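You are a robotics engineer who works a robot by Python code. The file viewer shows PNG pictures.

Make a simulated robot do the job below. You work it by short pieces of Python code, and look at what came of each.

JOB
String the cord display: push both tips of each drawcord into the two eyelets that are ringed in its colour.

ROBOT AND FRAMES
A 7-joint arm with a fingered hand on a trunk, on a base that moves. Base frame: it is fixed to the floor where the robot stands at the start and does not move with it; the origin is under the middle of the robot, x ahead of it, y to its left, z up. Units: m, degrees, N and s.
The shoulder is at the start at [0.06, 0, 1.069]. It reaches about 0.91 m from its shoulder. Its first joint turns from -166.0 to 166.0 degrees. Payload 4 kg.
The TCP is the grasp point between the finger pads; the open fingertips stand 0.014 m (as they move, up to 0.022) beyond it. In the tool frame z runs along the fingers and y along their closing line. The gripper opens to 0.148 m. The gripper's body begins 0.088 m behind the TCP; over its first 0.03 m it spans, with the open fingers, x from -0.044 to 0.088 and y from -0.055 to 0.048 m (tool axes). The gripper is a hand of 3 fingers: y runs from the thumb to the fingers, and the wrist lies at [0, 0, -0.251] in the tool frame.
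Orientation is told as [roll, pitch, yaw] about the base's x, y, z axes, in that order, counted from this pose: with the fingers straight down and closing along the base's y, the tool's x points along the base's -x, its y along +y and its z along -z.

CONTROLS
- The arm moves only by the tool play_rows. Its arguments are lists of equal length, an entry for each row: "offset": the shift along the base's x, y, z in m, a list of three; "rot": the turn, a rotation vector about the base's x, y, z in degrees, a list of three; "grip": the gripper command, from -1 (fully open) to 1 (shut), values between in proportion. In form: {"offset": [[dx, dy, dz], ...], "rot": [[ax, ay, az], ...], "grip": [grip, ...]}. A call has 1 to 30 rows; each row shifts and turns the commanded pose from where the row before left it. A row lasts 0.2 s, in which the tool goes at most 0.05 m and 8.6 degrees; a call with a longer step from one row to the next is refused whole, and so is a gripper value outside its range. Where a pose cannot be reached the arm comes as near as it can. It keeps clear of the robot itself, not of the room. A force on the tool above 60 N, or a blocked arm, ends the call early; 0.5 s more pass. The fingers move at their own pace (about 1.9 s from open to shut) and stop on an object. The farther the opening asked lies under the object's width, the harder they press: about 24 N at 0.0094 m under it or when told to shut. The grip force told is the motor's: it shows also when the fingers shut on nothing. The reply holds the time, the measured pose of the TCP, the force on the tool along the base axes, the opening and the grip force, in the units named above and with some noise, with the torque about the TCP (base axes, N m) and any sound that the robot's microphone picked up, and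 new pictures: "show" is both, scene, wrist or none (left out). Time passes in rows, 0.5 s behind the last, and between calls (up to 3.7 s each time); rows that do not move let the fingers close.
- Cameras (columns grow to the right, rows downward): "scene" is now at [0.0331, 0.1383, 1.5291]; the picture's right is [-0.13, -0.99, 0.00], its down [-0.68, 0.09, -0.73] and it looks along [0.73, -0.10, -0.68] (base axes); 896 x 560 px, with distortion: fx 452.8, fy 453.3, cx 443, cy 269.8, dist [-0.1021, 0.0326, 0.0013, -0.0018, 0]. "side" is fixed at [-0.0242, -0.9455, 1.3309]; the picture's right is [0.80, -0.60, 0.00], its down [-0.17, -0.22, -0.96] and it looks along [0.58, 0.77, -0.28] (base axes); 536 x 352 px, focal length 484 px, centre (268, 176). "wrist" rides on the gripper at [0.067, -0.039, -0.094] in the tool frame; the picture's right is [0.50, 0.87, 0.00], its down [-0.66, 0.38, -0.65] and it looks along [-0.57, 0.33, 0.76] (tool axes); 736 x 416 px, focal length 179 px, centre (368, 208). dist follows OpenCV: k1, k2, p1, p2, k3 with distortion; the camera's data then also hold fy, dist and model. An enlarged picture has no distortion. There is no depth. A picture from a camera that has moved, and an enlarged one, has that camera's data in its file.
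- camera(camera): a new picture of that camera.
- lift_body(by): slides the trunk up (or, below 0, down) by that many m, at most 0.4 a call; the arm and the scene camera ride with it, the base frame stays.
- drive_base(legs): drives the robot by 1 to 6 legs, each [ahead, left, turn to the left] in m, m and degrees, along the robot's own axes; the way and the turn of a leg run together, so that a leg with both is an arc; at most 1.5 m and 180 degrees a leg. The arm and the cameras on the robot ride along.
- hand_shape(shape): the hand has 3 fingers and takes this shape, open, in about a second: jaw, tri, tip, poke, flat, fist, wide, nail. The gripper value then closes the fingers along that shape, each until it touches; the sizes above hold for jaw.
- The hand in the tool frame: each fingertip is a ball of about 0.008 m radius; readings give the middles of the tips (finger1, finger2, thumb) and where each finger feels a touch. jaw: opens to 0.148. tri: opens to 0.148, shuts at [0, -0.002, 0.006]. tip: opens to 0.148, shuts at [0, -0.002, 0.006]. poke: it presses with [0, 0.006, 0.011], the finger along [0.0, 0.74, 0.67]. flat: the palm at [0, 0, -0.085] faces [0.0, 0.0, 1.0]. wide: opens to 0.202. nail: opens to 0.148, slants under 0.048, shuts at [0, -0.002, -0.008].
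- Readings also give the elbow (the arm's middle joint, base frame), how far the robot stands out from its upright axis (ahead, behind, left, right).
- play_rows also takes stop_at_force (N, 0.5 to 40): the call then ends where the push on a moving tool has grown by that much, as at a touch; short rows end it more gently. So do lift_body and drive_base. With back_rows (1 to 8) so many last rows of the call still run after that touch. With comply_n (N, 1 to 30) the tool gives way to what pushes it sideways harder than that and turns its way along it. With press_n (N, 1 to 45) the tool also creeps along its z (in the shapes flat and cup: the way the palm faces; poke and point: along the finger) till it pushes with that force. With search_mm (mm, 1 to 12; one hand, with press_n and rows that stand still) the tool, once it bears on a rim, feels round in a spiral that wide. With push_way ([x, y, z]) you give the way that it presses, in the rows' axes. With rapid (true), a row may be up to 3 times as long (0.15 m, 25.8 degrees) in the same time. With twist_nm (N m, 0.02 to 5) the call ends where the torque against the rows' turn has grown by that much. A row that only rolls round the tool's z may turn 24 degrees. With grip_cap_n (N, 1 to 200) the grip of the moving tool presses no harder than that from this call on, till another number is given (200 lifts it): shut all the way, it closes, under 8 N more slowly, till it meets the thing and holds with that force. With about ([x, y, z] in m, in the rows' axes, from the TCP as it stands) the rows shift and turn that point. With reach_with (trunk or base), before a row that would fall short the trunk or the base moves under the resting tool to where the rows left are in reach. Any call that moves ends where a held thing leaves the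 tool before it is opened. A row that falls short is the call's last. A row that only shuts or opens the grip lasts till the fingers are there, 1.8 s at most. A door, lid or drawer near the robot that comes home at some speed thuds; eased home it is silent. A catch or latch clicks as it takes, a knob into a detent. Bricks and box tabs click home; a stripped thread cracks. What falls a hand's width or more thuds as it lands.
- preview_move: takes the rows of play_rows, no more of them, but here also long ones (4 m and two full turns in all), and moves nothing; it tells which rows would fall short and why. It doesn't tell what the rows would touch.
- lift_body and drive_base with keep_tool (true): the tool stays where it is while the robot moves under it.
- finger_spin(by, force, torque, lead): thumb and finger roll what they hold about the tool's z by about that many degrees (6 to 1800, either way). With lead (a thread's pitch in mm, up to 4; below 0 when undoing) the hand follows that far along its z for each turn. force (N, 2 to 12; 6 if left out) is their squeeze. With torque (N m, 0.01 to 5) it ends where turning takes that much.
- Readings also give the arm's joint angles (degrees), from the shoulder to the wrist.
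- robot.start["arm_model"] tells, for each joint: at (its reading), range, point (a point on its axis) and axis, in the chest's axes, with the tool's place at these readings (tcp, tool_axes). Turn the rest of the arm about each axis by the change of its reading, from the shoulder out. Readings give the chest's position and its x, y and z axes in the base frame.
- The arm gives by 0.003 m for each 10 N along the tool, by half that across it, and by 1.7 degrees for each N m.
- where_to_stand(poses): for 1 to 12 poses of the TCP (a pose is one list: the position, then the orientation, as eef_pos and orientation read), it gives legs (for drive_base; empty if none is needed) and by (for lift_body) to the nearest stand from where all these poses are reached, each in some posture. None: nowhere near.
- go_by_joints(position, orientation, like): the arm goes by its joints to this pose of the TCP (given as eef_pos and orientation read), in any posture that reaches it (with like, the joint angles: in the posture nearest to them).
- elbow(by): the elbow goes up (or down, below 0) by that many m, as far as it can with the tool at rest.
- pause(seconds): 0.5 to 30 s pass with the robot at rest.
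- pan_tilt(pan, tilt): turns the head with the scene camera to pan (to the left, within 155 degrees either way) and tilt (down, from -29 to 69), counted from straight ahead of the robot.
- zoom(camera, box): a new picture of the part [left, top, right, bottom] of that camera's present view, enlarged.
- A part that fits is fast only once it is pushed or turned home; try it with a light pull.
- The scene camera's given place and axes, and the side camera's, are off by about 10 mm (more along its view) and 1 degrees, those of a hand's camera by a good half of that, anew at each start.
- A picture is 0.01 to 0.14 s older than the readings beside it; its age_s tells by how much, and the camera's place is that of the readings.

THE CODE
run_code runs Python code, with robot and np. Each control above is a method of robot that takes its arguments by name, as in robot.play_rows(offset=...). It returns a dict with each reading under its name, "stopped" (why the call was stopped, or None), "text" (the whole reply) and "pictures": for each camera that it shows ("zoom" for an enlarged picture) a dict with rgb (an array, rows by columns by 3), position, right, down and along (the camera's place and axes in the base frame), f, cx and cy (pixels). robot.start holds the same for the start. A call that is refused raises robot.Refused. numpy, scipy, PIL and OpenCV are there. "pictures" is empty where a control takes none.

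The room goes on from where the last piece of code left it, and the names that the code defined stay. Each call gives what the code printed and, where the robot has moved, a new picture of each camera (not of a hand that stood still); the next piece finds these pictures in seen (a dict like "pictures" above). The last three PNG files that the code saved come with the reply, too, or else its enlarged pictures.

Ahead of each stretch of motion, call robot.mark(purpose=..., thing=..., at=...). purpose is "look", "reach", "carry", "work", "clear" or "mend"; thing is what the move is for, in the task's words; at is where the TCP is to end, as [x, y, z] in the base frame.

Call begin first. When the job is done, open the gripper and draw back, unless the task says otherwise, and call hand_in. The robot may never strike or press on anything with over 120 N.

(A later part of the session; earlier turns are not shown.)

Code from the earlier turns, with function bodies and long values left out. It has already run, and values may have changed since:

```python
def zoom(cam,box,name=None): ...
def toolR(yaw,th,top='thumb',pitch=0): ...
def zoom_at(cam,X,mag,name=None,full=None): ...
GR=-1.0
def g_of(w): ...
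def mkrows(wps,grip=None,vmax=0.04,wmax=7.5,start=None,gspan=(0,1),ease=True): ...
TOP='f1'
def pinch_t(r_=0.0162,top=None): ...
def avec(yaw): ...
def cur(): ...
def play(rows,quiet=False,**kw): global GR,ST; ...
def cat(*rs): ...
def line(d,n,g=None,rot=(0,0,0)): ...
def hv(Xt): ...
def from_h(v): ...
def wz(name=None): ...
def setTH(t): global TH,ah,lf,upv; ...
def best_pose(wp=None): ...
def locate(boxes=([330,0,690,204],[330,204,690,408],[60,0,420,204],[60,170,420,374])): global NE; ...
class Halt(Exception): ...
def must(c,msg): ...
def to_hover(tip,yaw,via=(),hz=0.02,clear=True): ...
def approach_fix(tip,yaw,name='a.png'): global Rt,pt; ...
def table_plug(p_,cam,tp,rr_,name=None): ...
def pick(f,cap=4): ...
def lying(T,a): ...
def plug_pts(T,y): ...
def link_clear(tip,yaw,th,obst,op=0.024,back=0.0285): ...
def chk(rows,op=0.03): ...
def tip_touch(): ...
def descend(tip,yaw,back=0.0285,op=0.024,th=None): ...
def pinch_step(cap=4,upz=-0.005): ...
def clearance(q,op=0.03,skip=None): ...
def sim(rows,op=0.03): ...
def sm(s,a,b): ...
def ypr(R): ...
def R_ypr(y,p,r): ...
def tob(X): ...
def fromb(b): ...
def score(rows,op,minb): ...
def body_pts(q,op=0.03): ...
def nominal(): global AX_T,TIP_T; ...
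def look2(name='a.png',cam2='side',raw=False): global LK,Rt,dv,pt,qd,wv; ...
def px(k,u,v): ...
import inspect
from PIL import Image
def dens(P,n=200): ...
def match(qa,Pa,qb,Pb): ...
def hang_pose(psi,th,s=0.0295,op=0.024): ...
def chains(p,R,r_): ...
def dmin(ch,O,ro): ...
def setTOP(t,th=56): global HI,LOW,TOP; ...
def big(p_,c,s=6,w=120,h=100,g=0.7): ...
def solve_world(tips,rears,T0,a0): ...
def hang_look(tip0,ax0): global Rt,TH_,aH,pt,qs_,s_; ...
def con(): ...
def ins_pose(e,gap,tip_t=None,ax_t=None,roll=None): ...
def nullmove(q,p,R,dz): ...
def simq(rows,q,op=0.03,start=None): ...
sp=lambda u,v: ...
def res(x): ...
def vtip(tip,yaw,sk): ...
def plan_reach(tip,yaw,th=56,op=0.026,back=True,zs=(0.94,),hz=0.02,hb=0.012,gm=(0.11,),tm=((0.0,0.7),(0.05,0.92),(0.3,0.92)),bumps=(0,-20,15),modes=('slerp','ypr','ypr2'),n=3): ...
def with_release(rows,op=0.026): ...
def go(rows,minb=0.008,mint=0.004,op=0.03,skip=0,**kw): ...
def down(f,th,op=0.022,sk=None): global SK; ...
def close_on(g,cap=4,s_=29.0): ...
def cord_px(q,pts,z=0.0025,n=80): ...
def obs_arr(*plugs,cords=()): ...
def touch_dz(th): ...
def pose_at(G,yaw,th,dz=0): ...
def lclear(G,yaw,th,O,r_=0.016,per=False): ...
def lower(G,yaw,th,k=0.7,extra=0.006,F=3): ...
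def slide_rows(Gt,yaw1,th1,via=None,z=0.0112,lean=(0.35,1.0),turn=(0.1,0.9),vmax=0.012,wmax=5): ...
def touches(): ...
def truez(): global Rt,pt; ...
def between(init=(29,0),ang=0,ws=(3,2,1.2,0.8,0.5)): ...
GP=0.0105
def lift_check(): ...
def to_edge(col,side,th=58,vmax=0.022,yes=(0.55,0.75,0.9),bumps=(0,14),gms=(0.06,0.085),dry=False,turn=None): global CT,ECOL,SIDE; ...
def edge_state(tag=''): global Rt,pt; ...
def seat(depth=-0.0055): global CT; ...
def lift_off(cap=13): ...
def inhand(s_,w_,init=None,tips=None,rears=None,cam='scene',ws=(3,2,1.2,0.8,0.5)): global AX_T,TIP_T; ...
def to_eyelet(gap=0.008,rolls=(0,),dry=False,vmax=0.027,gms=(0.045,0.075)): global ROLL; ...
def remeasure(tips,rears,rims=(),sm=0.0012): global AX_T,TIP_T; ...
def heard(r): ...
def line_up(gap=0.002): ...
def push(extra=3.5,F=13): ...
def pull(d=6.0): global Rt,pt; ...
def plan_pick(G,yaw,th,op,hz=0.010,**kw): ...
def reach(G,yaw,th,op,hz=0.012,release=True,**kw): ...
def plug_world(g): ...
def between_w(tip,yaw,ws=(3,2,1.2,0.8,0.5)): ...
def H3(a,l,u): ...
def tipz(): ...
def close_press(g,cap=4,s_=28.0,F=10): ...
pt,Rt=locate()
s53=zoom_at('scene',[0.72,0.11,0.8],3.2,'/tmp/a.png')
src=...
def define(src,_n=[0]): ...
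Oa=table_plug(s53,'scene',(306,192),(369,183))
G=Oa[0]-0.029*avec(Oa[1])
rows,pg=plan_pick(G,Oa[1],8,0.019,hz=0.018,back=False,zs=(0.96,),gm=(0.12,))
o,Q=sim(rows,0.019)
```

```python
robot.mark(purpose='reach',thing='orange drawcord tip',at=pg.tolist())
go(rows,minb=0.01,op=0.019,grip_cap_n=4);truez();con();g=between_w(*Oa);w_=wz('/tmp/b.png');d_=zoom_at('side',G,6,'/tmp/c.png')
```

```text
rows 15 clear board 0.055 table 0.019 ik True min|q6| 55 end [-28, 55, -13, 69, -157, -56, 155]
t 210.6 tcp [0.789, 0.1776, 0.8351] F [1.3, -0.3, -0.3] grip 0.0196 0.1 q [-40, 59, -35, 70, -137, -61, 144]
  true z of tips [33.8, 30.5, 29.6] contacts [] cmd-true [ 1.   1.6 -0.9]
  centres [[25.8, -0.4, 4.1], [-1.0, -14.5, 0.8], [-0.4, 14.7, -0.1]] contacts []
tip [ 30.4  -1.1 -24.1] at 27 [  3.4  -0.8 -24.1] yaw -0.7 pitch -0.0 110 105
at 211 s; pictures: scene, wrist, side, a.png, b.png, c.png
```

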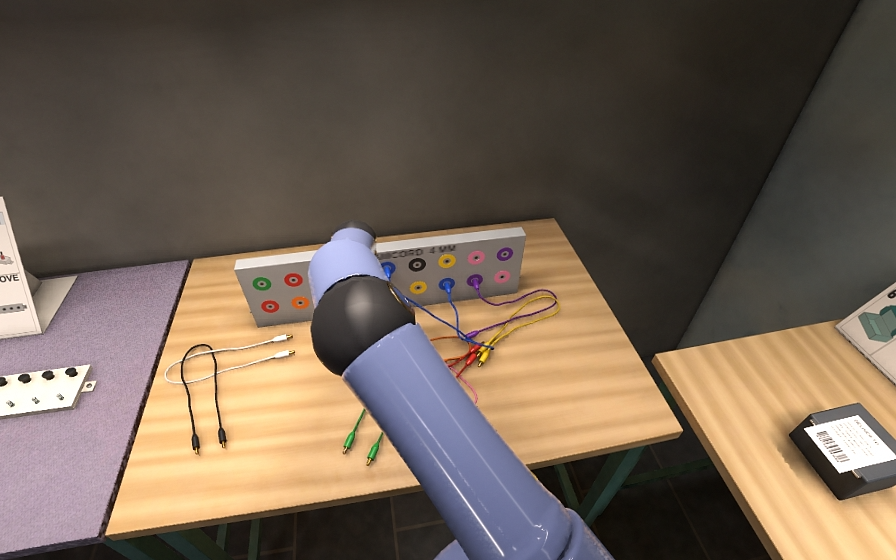

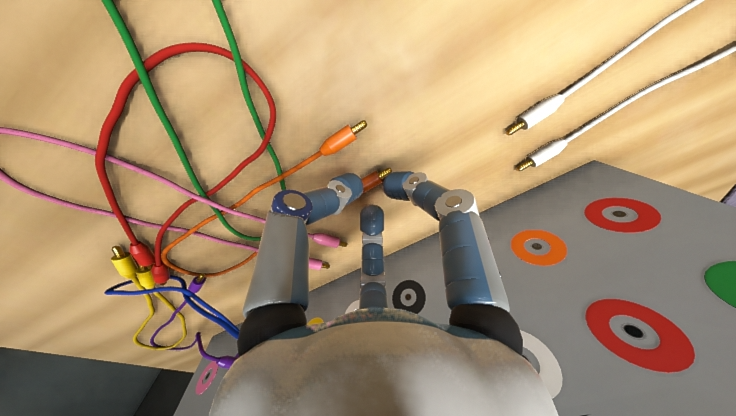

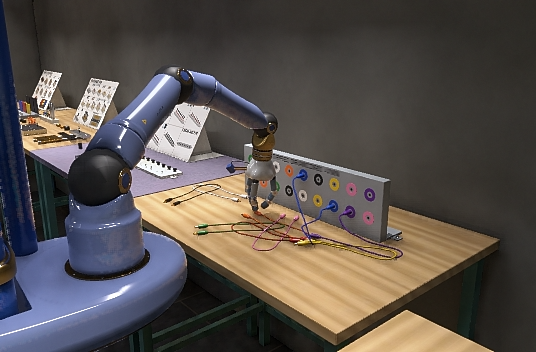

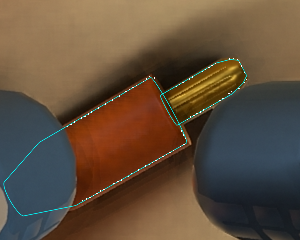

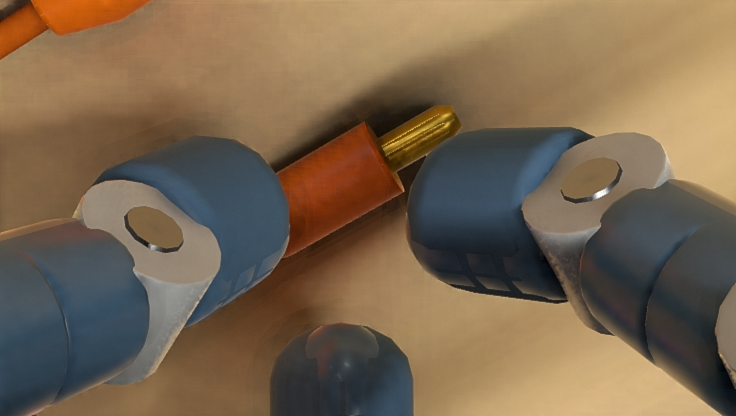

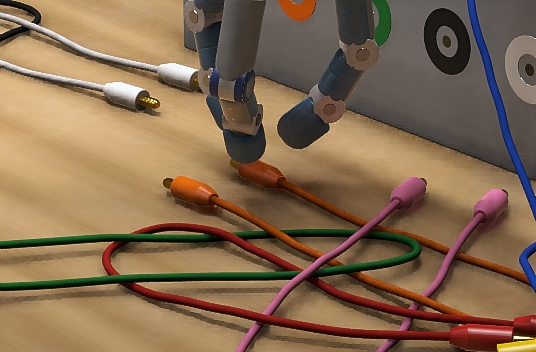

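```python
rows=cat(line(H3(1.2,-1.0,-10),2),line(H3(0,0,-4),1),line(H3(0,0,-11),7))
r=play(rows,stop_at_force=4);con();truez();w_=wz('/tmp/b.png');d_=zoom_at('side',G,6);Image.fromarray(big(d_,(268,170),5,160,110)).save('/tmp/c.png')
```

```text
t 212.8 tcp [0.7898, 0.1818, 0.8187] F [0.0, -0.1, 2.4] grip 0.019 0.0 q [-39, 61, -34, 69, -136, -60, 144] stopped in row 8: the force on the tool changed by as much as was asked; the commanded pose now lies on the ro
cmd [0.7902 0.1811 0.8172]
  centres [[25.6, -0.9, 3.2], [-1.0, -14.5, 0.8], [-0.4, 14.7, -0.1]] contacts [[26.0, 1.4, -5.7]]
  true z of tips [14.8, 12.4, 11.5] contacts [5.9] cmd-true [ 0.  -0.5 -1. ]
origin 188 115 5
at 213 s; pictures: scene, wrist, side, b.png, c.png
```

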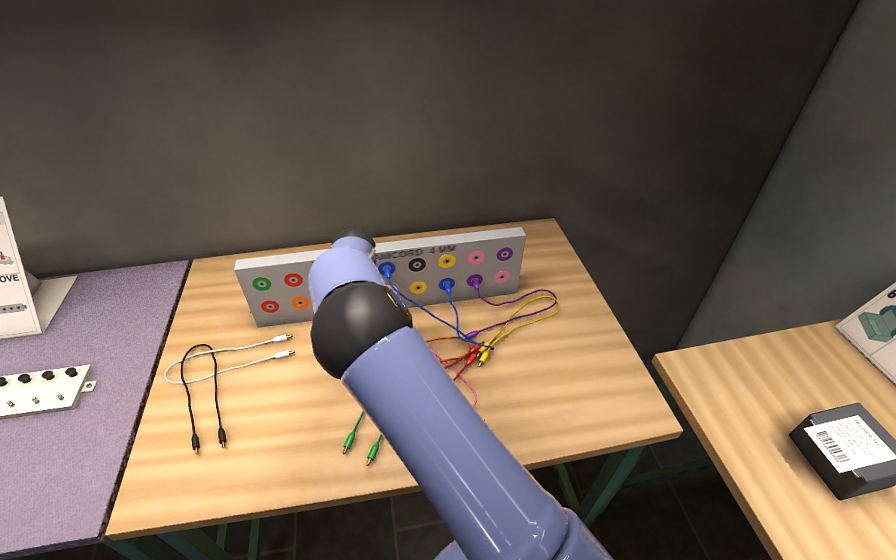

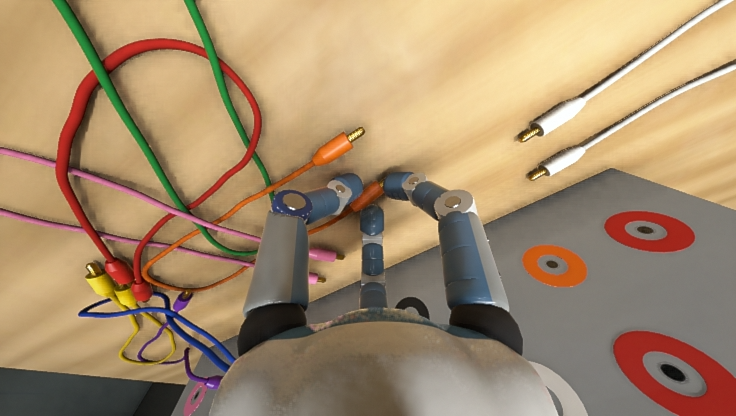

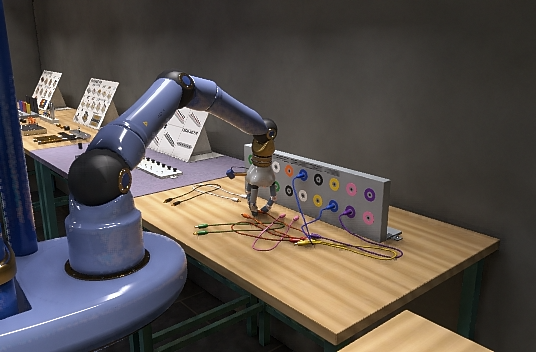

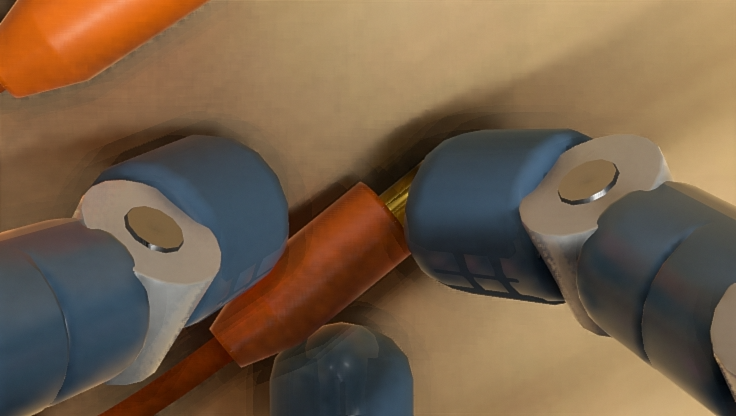

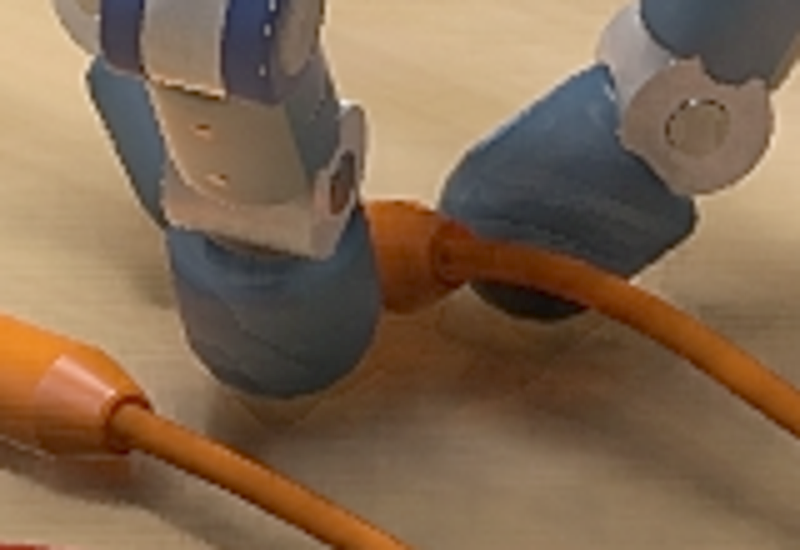

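```python
p,R=cur();piv=pinch_t()+from_h([26,0,-5.7])/1000;y=ypr(R)[0];R2=toolR(y,13.5,TOP);p2=p+R@piv-R2@piv
rows=cat(mkrows([(p2,R2)],wmax=3,ease=False),line([0,0,0],1,g_of(GP)),line([0,0,0],1,g_of(GP)))
r=play(rows,grip_cap_n=4);setTH(13.5);con();truez();w_=wz('/tmp/b.png');d_=zoom_at('side',G,6);Image.fromarray(big(d_,(268,170),5,160,110)).save('/tmp/c.png')
```

```text
t 214.3 tcp [0.7897, 0.1818, 0.8168] F [-0.7, 1.0, 2.3] grip 0.0154 4.2 q [-36, 60, -31, 71, -132, -59, 139]
  centres [[21.3, 0.2, 6.3], [0.8, -12.7, 1.4], [0.9, 12.2, 1.2]] contacts [[19.9, 1.3, -1.6], [0.7, -5.4, 0.4], [0.8, 7.0, 0.1]]
  true z of tips [16.1, 11.2, 10.9] contacts [8.1, 10.1, 9.8] cmd-true [ 0.1 -1.1 -1.7]
origin 188 115 5
at 214 s; pictures: scene, wrist, side, b.png, c.png
```

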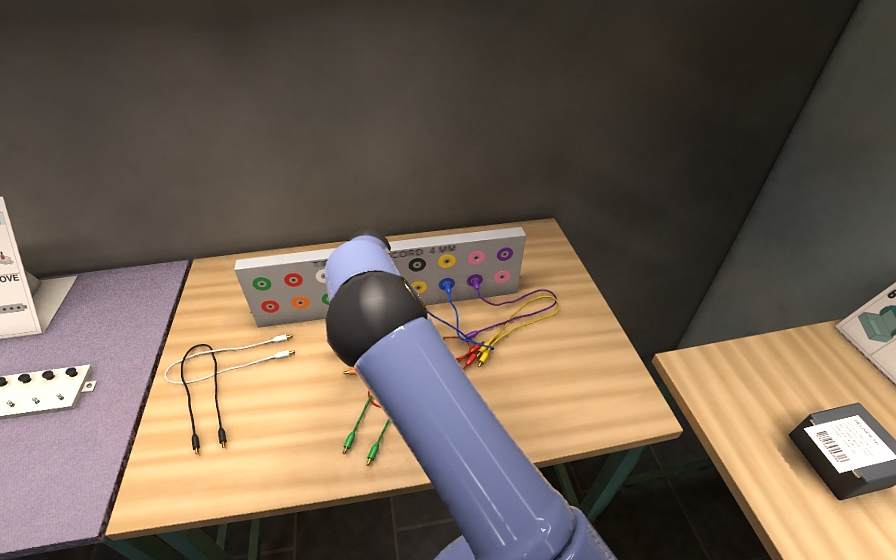

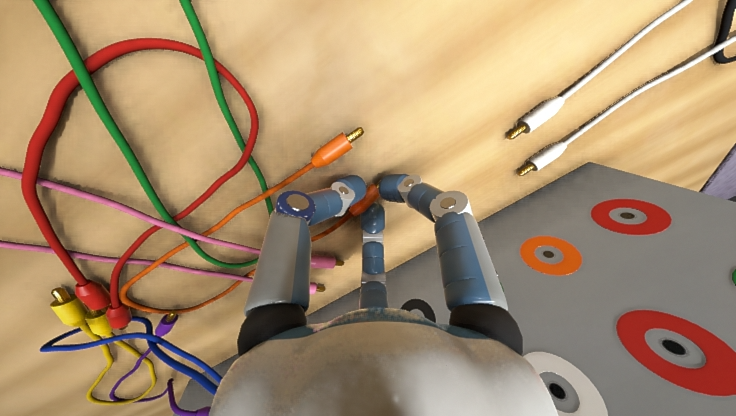

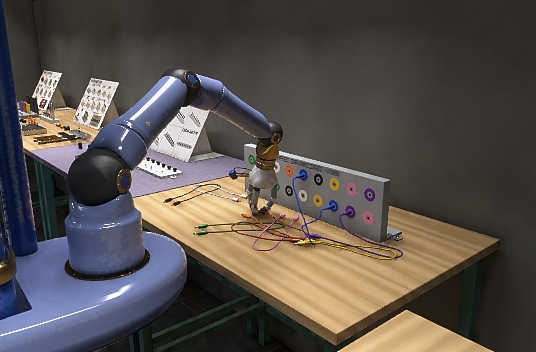

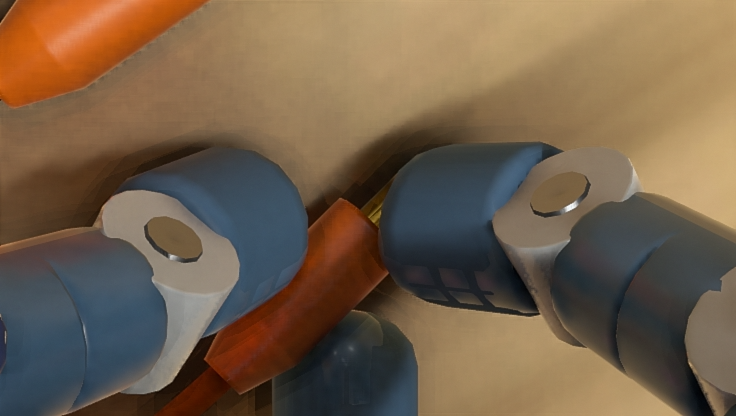

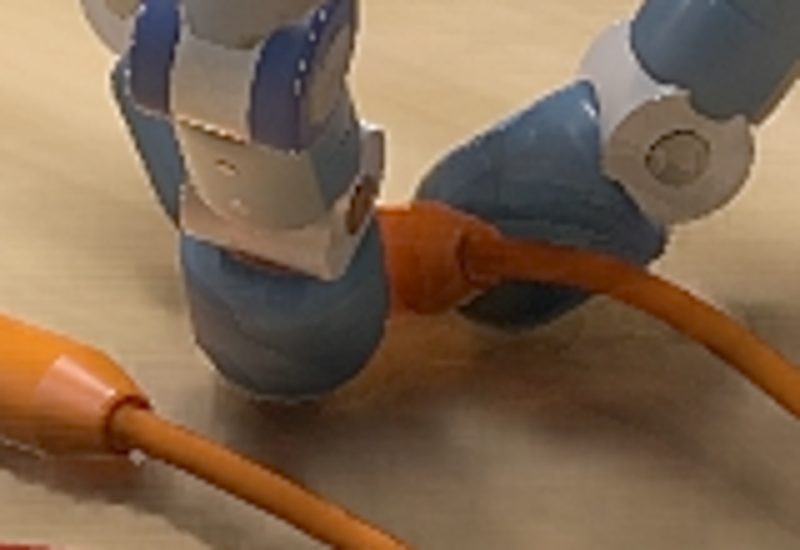

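```python
robot.mark(purpose='carry',thing='orange drawcord tip',at=(cur()[0]+[0,0,0.016]).tolist())
r=play(cat(line([0,0,0.006],2),line([0,0,0.010],2)));con();truez();w_=wz('/tmp/b.png');d_=zoom_at('side',G,6);Image.fromarray(big(d_,(268,150),5,160,110)).save('/tmp/c.png')
```

```text
t 215.5 tcp [0.7922, 0.1819, 0.8235] F [-0.5, 0.6, -0.5] grip 0.0115 3.8 q [-36, 60, -32, 71, -132, -60, 139] stopped in row 4: the held thing left the tool; the commanded pose is now the measured one
cmd [0.791  0.1809 0.8241]
  centres [[15.1, -0.4, 6.9], [2.3, -7.8, 2.9], [2.4, 8.4, 2.5]] contacts []
  true z of tips [23.5, 19.5, 19.1] contacts [] cmd-true [-0.5  0.4  0.2]
origin 188 95 5
at 215 s; pictures: scene, wrist, side, b.png, c.png
```

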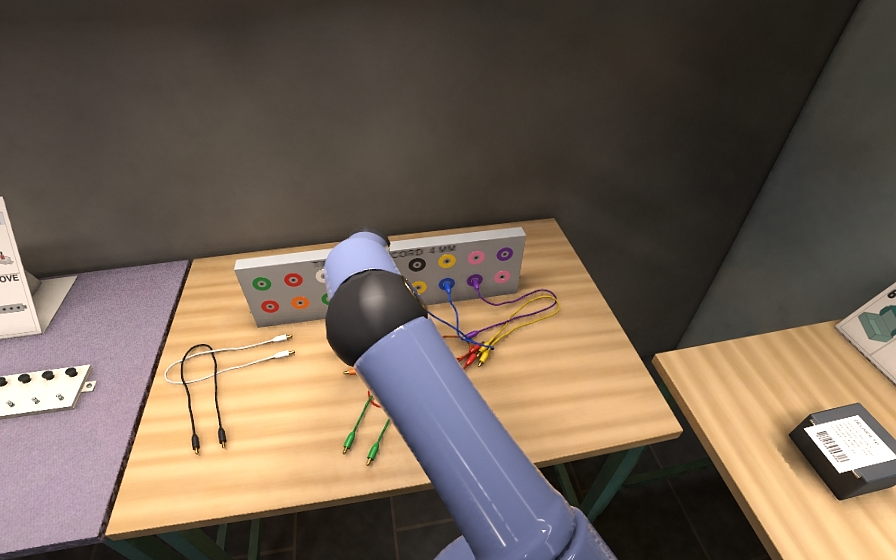

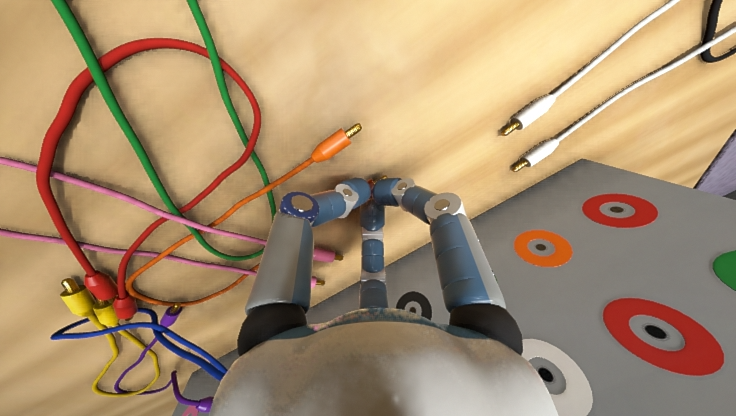

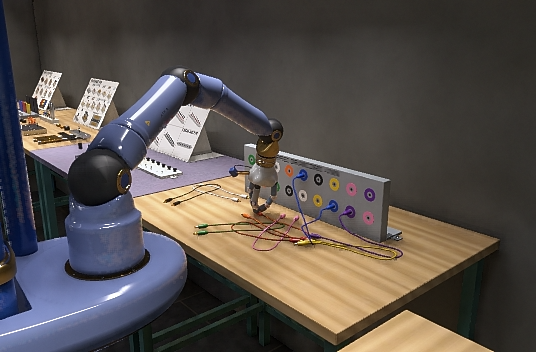

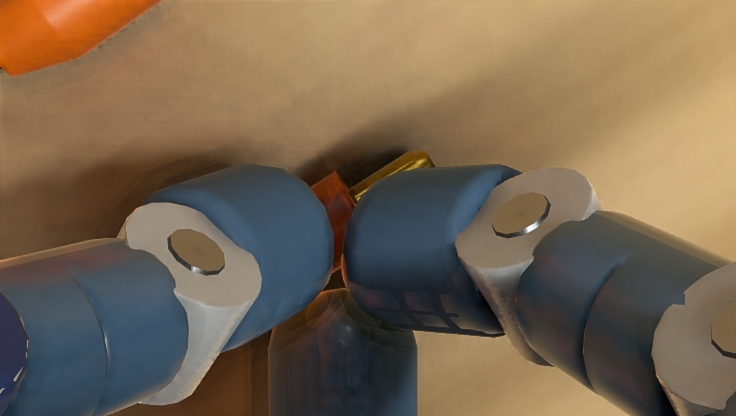

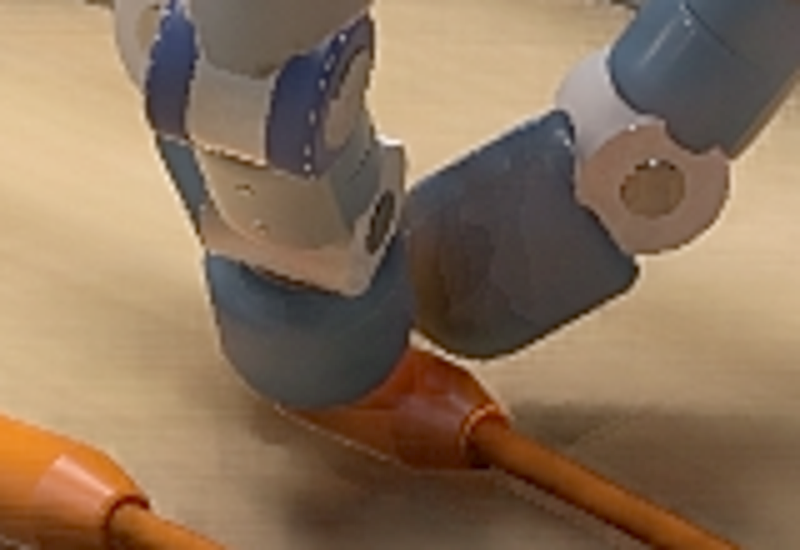

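```python
robot.mark(purpose='mend',thing='orange drawcord tip that slipped out',at=(cur()[0]+[0,0,-0.008]).tolist())
p,R=cur();y=ypr(R)[0];R2=toolR(y,15,TOP);p2=p+R@pinch_t()-R2@pinch_t()+[0,0,0.003]
r=play(cat(mkrows([(p2,R2)],g_of(0.019),ease=False),line([0,0,0],1,g_of(0.019))));setTH(15);con();truez();g=between((24,0),0,ws=(5,4,3,2,1.2,0.8,0.5));w_=wz('/tmp/b.png')
```

```text
t 216.0 tcp [0.7909, 0.1795, 0.8268] F [-0.3, 0.4, 0.0] grip 0.0195 0.0 q [-35, 59, -31, 71, -132, -60, 138]
  centres [[23.5, 0.9, 7.0], [0.2, -13.9, 0.1], [-0.7, 16.1, -0.7]] contacts []
  true z of tips [26.6, 19.8, 19.0] contacts [] cmd-true [-0.2  1.1  0.1]
tip [ 26.7  -0.1 -14.1] at 27 [ -0.3   0.4 -14.1] yaw -1.1 pitch -0.0 94 86
at 216 s; pictures: scene, wrist, side, a.png, b.png
```

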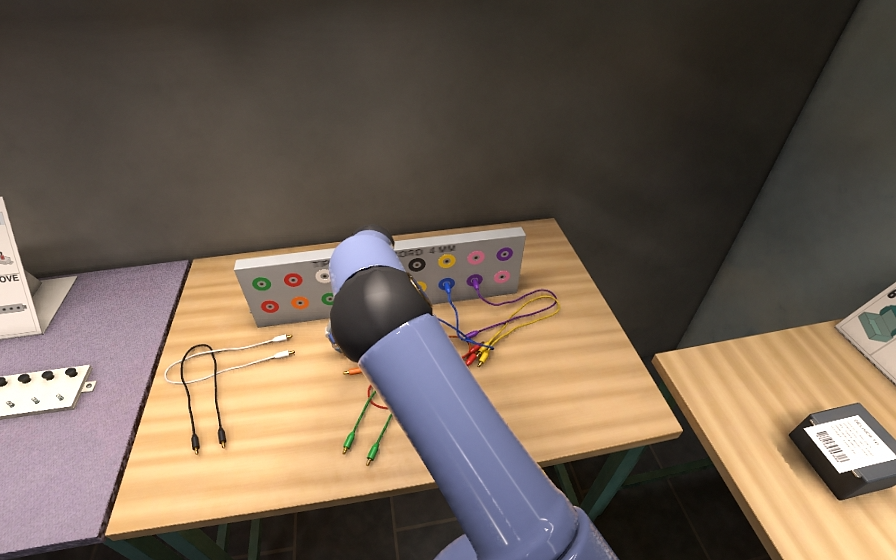

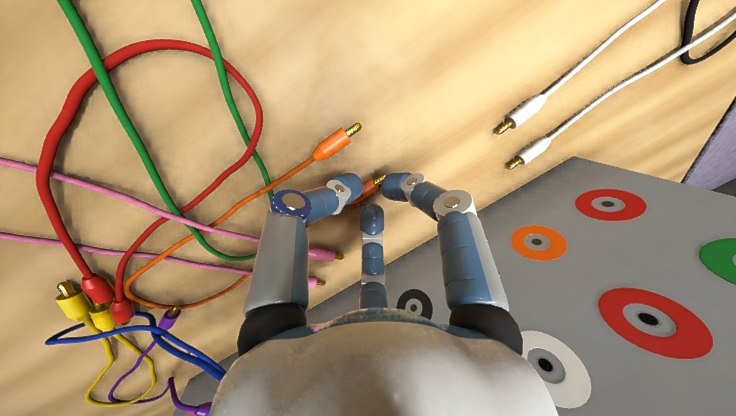

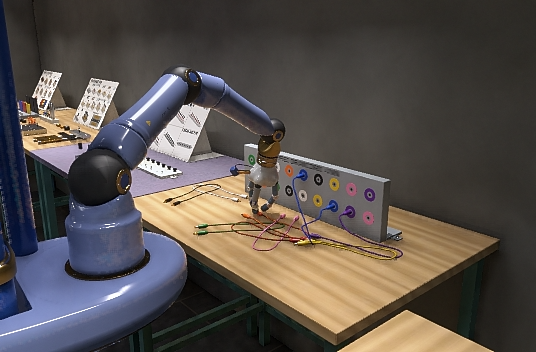

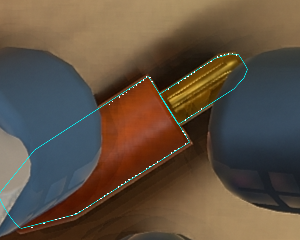

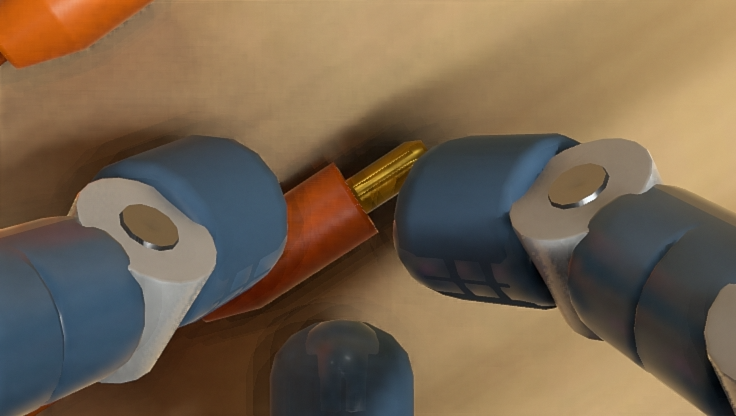

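```python
def lever_close(g,th=13.5,stop=4.3):
    T=hv(g['T']);P=hv(g['T']-g['a']*0.016);r_=8+(1-GR)/2*74
    da=T[0]-stop-(r_+8.1)*np.cos(np.radians(th));z0=tipz();p,R=cur();y=ypr(R)[0];R2=toolR(y,th,TOP)
    p2=p+R@pinch_t()-R2@pinch_t()+H3(da,P[1],-(z0-15.5));print('  shift %.1f %.1f, height %.1f'%(da,P[1],z0))
    rows=cat(mkrows([(p2,R2)],vmax=0.005,ease=False),line([0,0,-0.0088],4),line([0,0,0],1,g_of(GP)),line([0,0,0],1,g_of(GP)))
    play(rows,grip_cap_n=4);setTH(th);con();truez()
lever_close(g);w_=wz('/tmp/b.png');d_=zoom_at('side',G,6);Image.fromarray(big(d_,(268,170),5,160,110)).save('/tmp/c.png')
```

```text
shift -2.5 0.2, height 19.4
t 217.9 tcp [0.7901, 0.1788, 0.816] F [-0.4, 1.7, 2.7] grip 0.0185 3.7 q [-36, 60, -31, 71, -132, -59, 138]
  centres [[23.7, 0.9, 6.4], [0.9, -12.4, 0.9], [1.0, 12.4, 1.0]] contacts [[21.7, 0.4, 0.2], [1.0, -4.1, 2.7], [-1.1, 7.8, -0.9]]
  true z of tips [15.8, 10.0, 10.2] contacts [9.5, 11.8, 8.3] cmd-true [ 1.2  0.2 -2.2]
origin 188 115 5
at 218 s; pictures: scene, wrist, side, b.png, c.png
```

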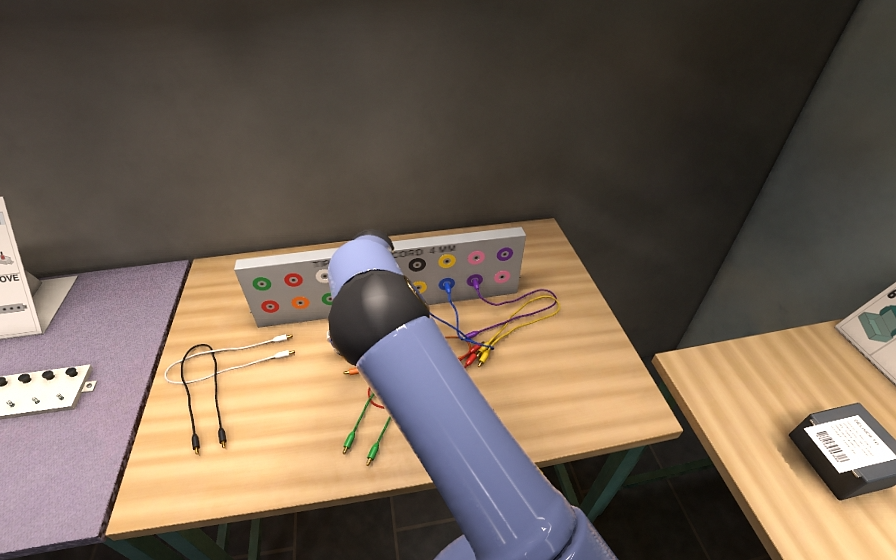

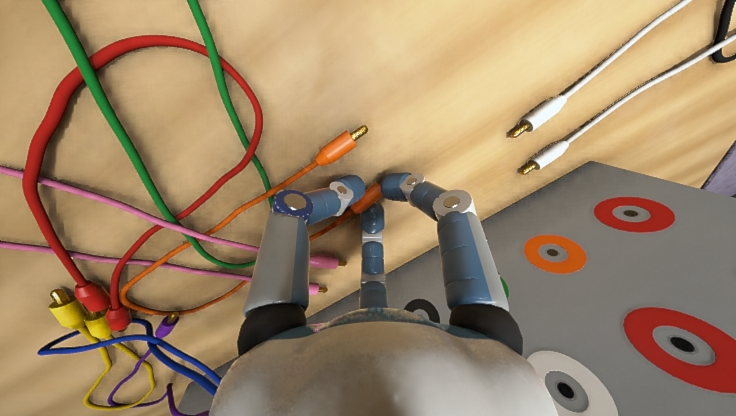

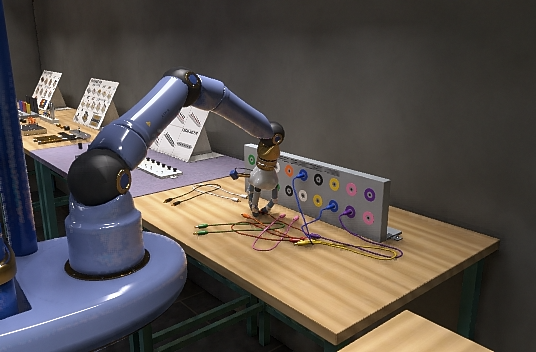

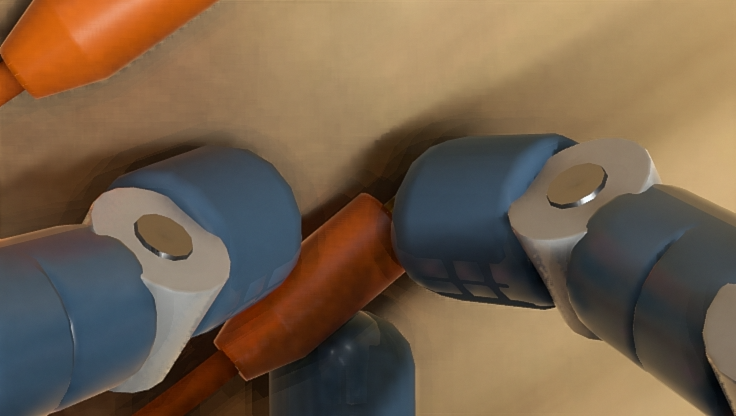

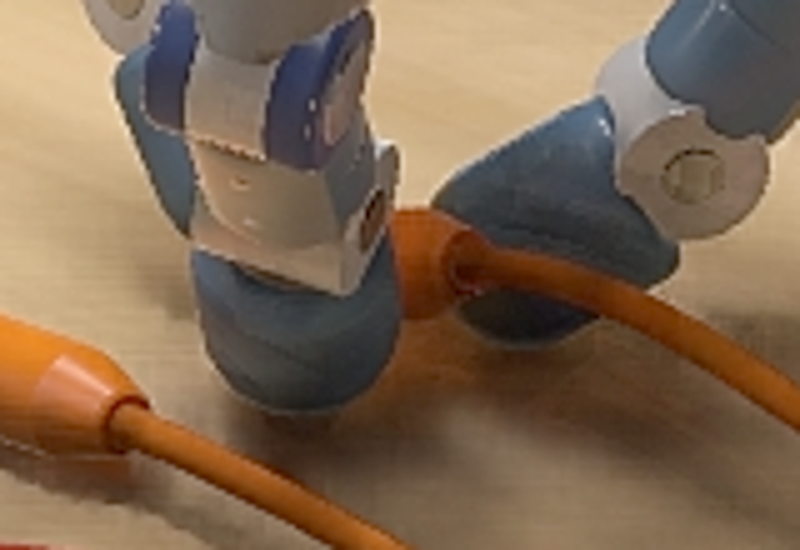

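```python
def lean_rows(th1,dz=0.002,dz2=0.0,n=6):
    p,R=cur();y=ypr(R)[0];th0=np.degrees(np.arccos(-R[2,2]));c=pinch_t(0.0144);G_=p+R@c;w=[]
    for s in np.linspace(0,1,n+1)[1:]:
        Rw=toolR(y,th0+(th1-th0)*s,TOP);w.append((G_+[0,0,dz*min(1,s*2.5)+dz2*sm(s,0.6,1)]-Rw@c,Rw))
    return mkrows(w,vmax=0.01,wmax=7)
robot.mark(purpose='carry',thing='orange drawcord tip',at=(cur()[0]+[0,0,0.016]).tolist())
go(lean_rows(50),minb=0.005,mint=-0.005,op=0.012);setTH(50);con();truez();w_=wz('/tmp/b.png');d_=zoom_at('side',G,6);Image.fromarray(big(d_,(268,170),5,160,110)).save('/tmp/c.png')
```

```text
rows 7 clear board 0.027 table -0.002 ik True min|q6| 58 end [-12, 63, -11, 76, -109, -67, 107]
t 219.8 tcp [0.7932, 0.1731, 0.8194] F [-0.5, -0.5, 0.6] grip 0.0165 2.5 q [-12, 63, -12, 76, -109, -67, 107]
  centres [[11.3, -0.4, 15.8], [0.1, -12.4, 1.3], [0.2, 12.4, 1.3]] contacts [[0.7, -5.6, 2.2], [0.8, 7.6, -0.5]]
  true z of tips [24.6, 9.9, 10.0] contacts [10.9, 8.2] cmd-true [-0.3  0.3 -0.1]
origin 188 115 5
at 220 s; pictures: scene, wrist, side, b.png, c.png
```

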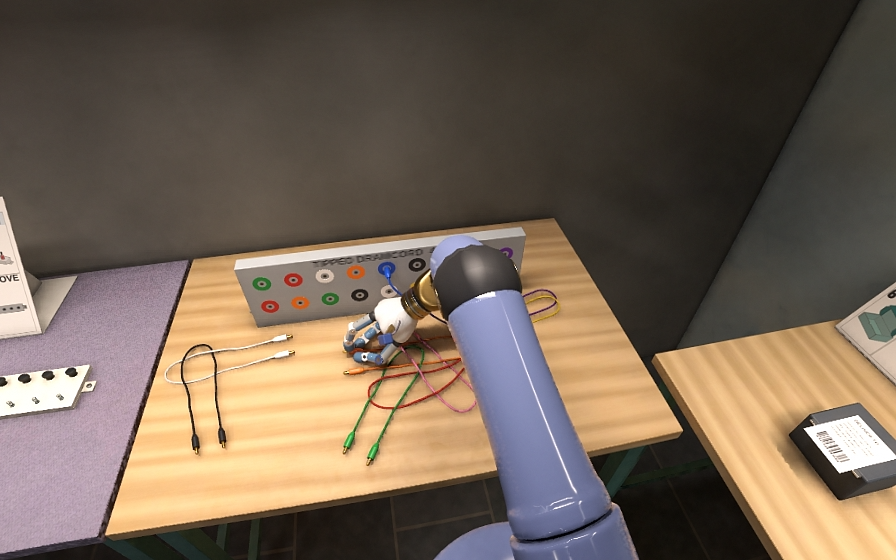

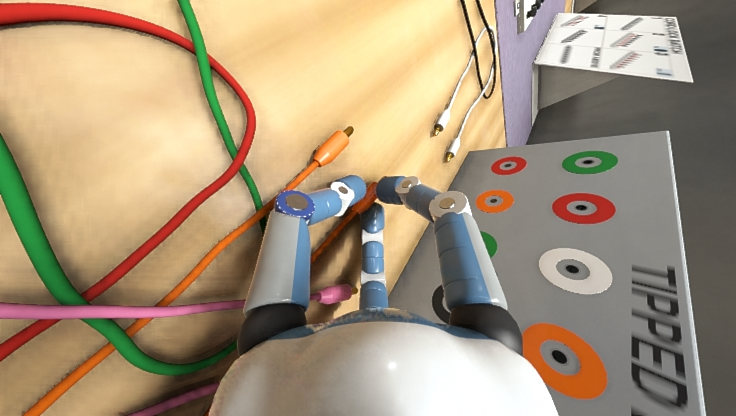

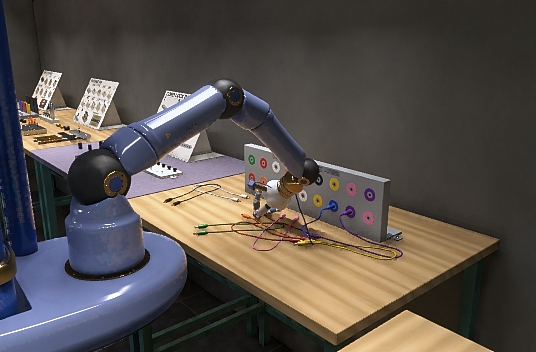

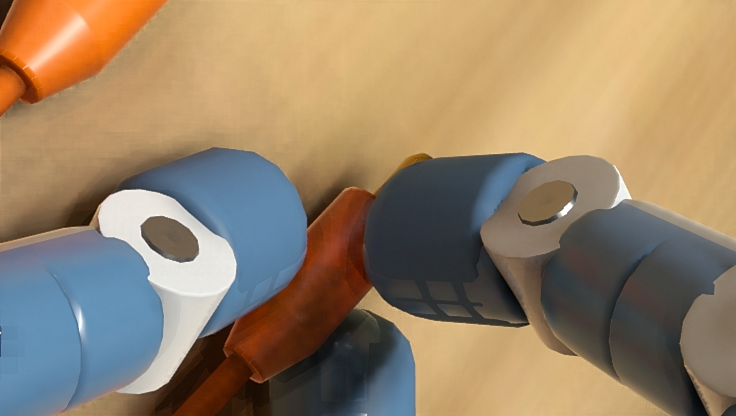

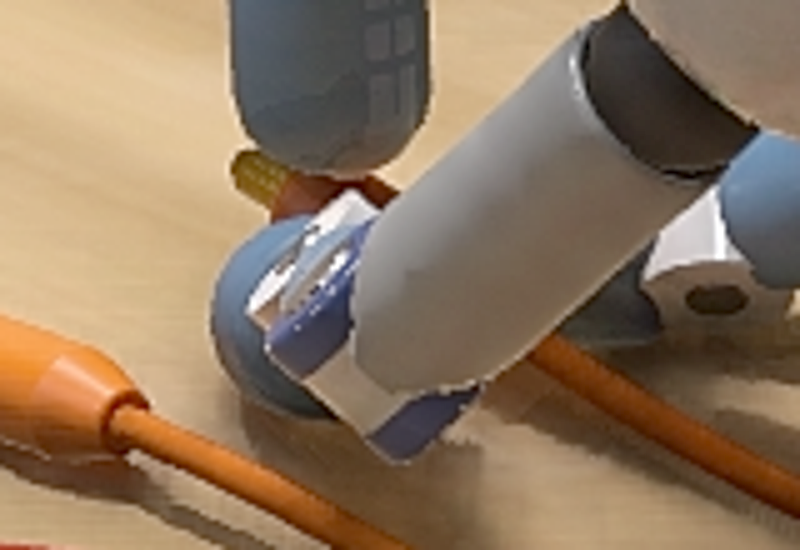

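```python
r=play(cat(line([0,0,0.005],1),line([0,0,0.008],1)));con();truez();w_=wz('/tmp/b.png');s_=zoom_at('scene',pt+Rt@pinch_t(),6,'/tmp/c.png')
f=inhand(s_,w_,init=(pinch_t()+from_h([28,0,4])/1000,from_h([0.99,0,0.14])))
```

```text
t 220.6 tcp [0.7923, 0.1736, 0.8302] F [-0.9, -0.4, 0.3] grip 0.0166 2.6 q [-12, 62, -12, 76, -109, -68, 108]
  centres [[11.3, -0.4, 15.8], [0.1, -12.4, 1.3], [0.2, 12.4, 1.3]] contacts [[0.8, -4.7, 1.4], [-0.0, 6.0, 0.8]]
  true z of tips [37.3, 22.7, 22.8] contacts [22.9, 22.2] cmd-true [-2.2  0.6  0.1]
  in hand [array([29. , -1.1,  3.8]), array([ 0.1, -0. ,  1.4])] off z 44.8 157 121 contacts [-0.9  0.5]
at 221 s; pictures: scene, wrist, side, b.png, c.png, a.png
```

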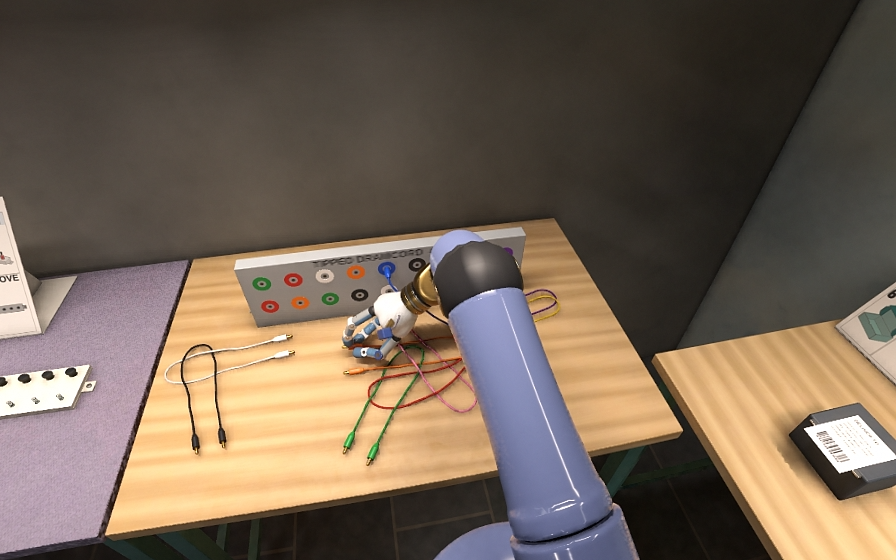

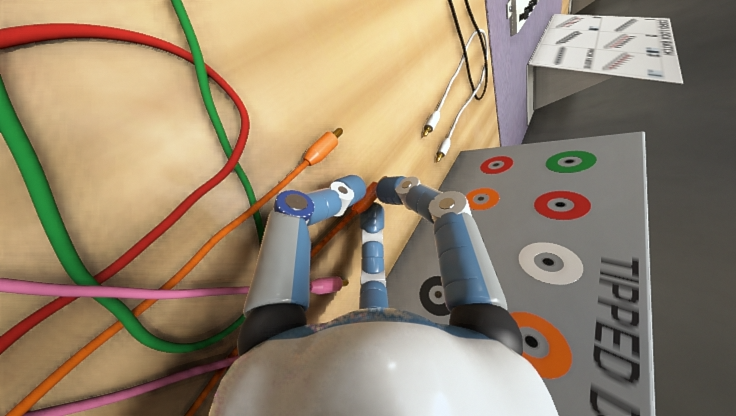

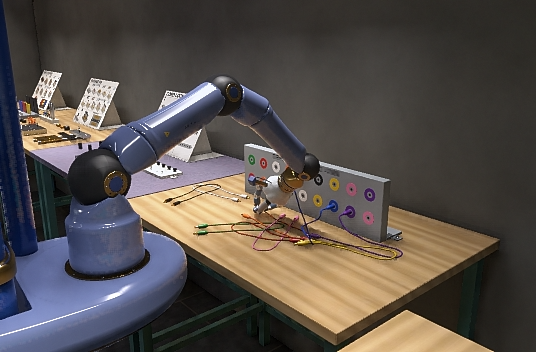

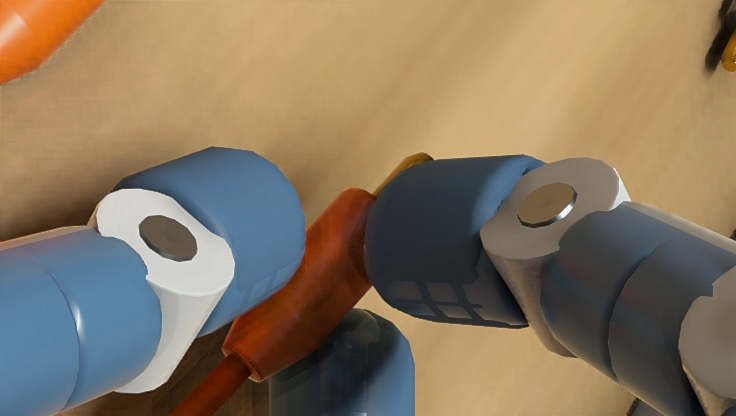

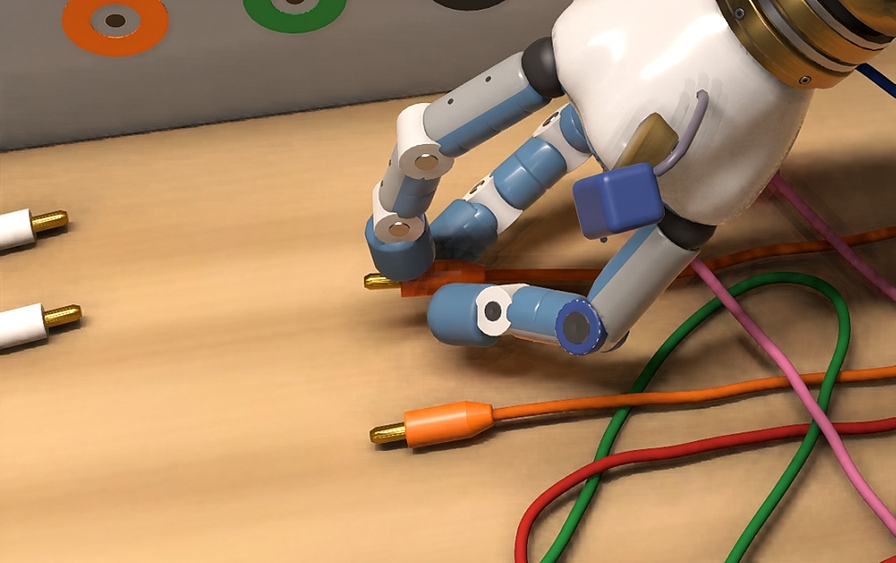

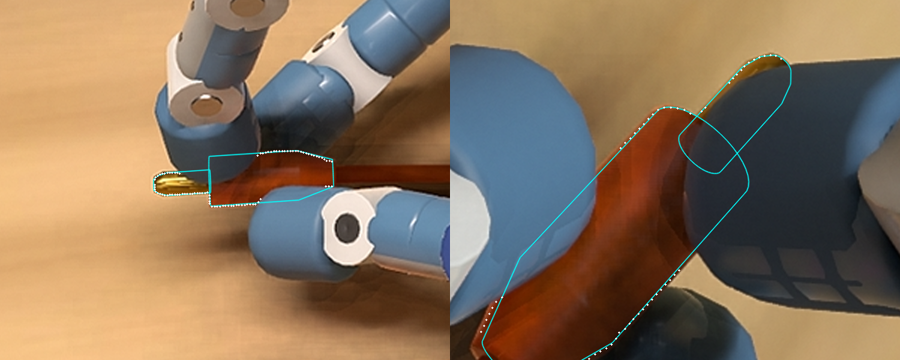

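```python
r=play(line([0,0,0.004],4,1.0),grip_cap_n=10);con();truez();w_=wz('/tmp/b.png');s_=zoom_at('scene',pt+Rt@pinch_t(),6,'/tmp/c.png')
```

```text
t 221.8 tcp [0.7908, 0.1731, 0.8338] F [-0.3, -0.1, -0.7] grip 0.0147 7.5 q [-12, 61, -12, 76, -109, -68, 108]
  centres [[10.9, 0.0, 15.1], [-0.1, -10.7, 1.3], [0.1, 12.0, 1.8]] contacts [[14.9, 2.1, 7.7], [0.2, -6.2, 2.3], [0.6, 6.3, 1.1]]
  true z of tips [40.2, 26.4, 26.9] contacts [32.8, 27.4, 26.2] cmd-true [-0.2  0.2  0.5]
at 222 s; pictures: scene, wrist, side, b.png, c.png
```

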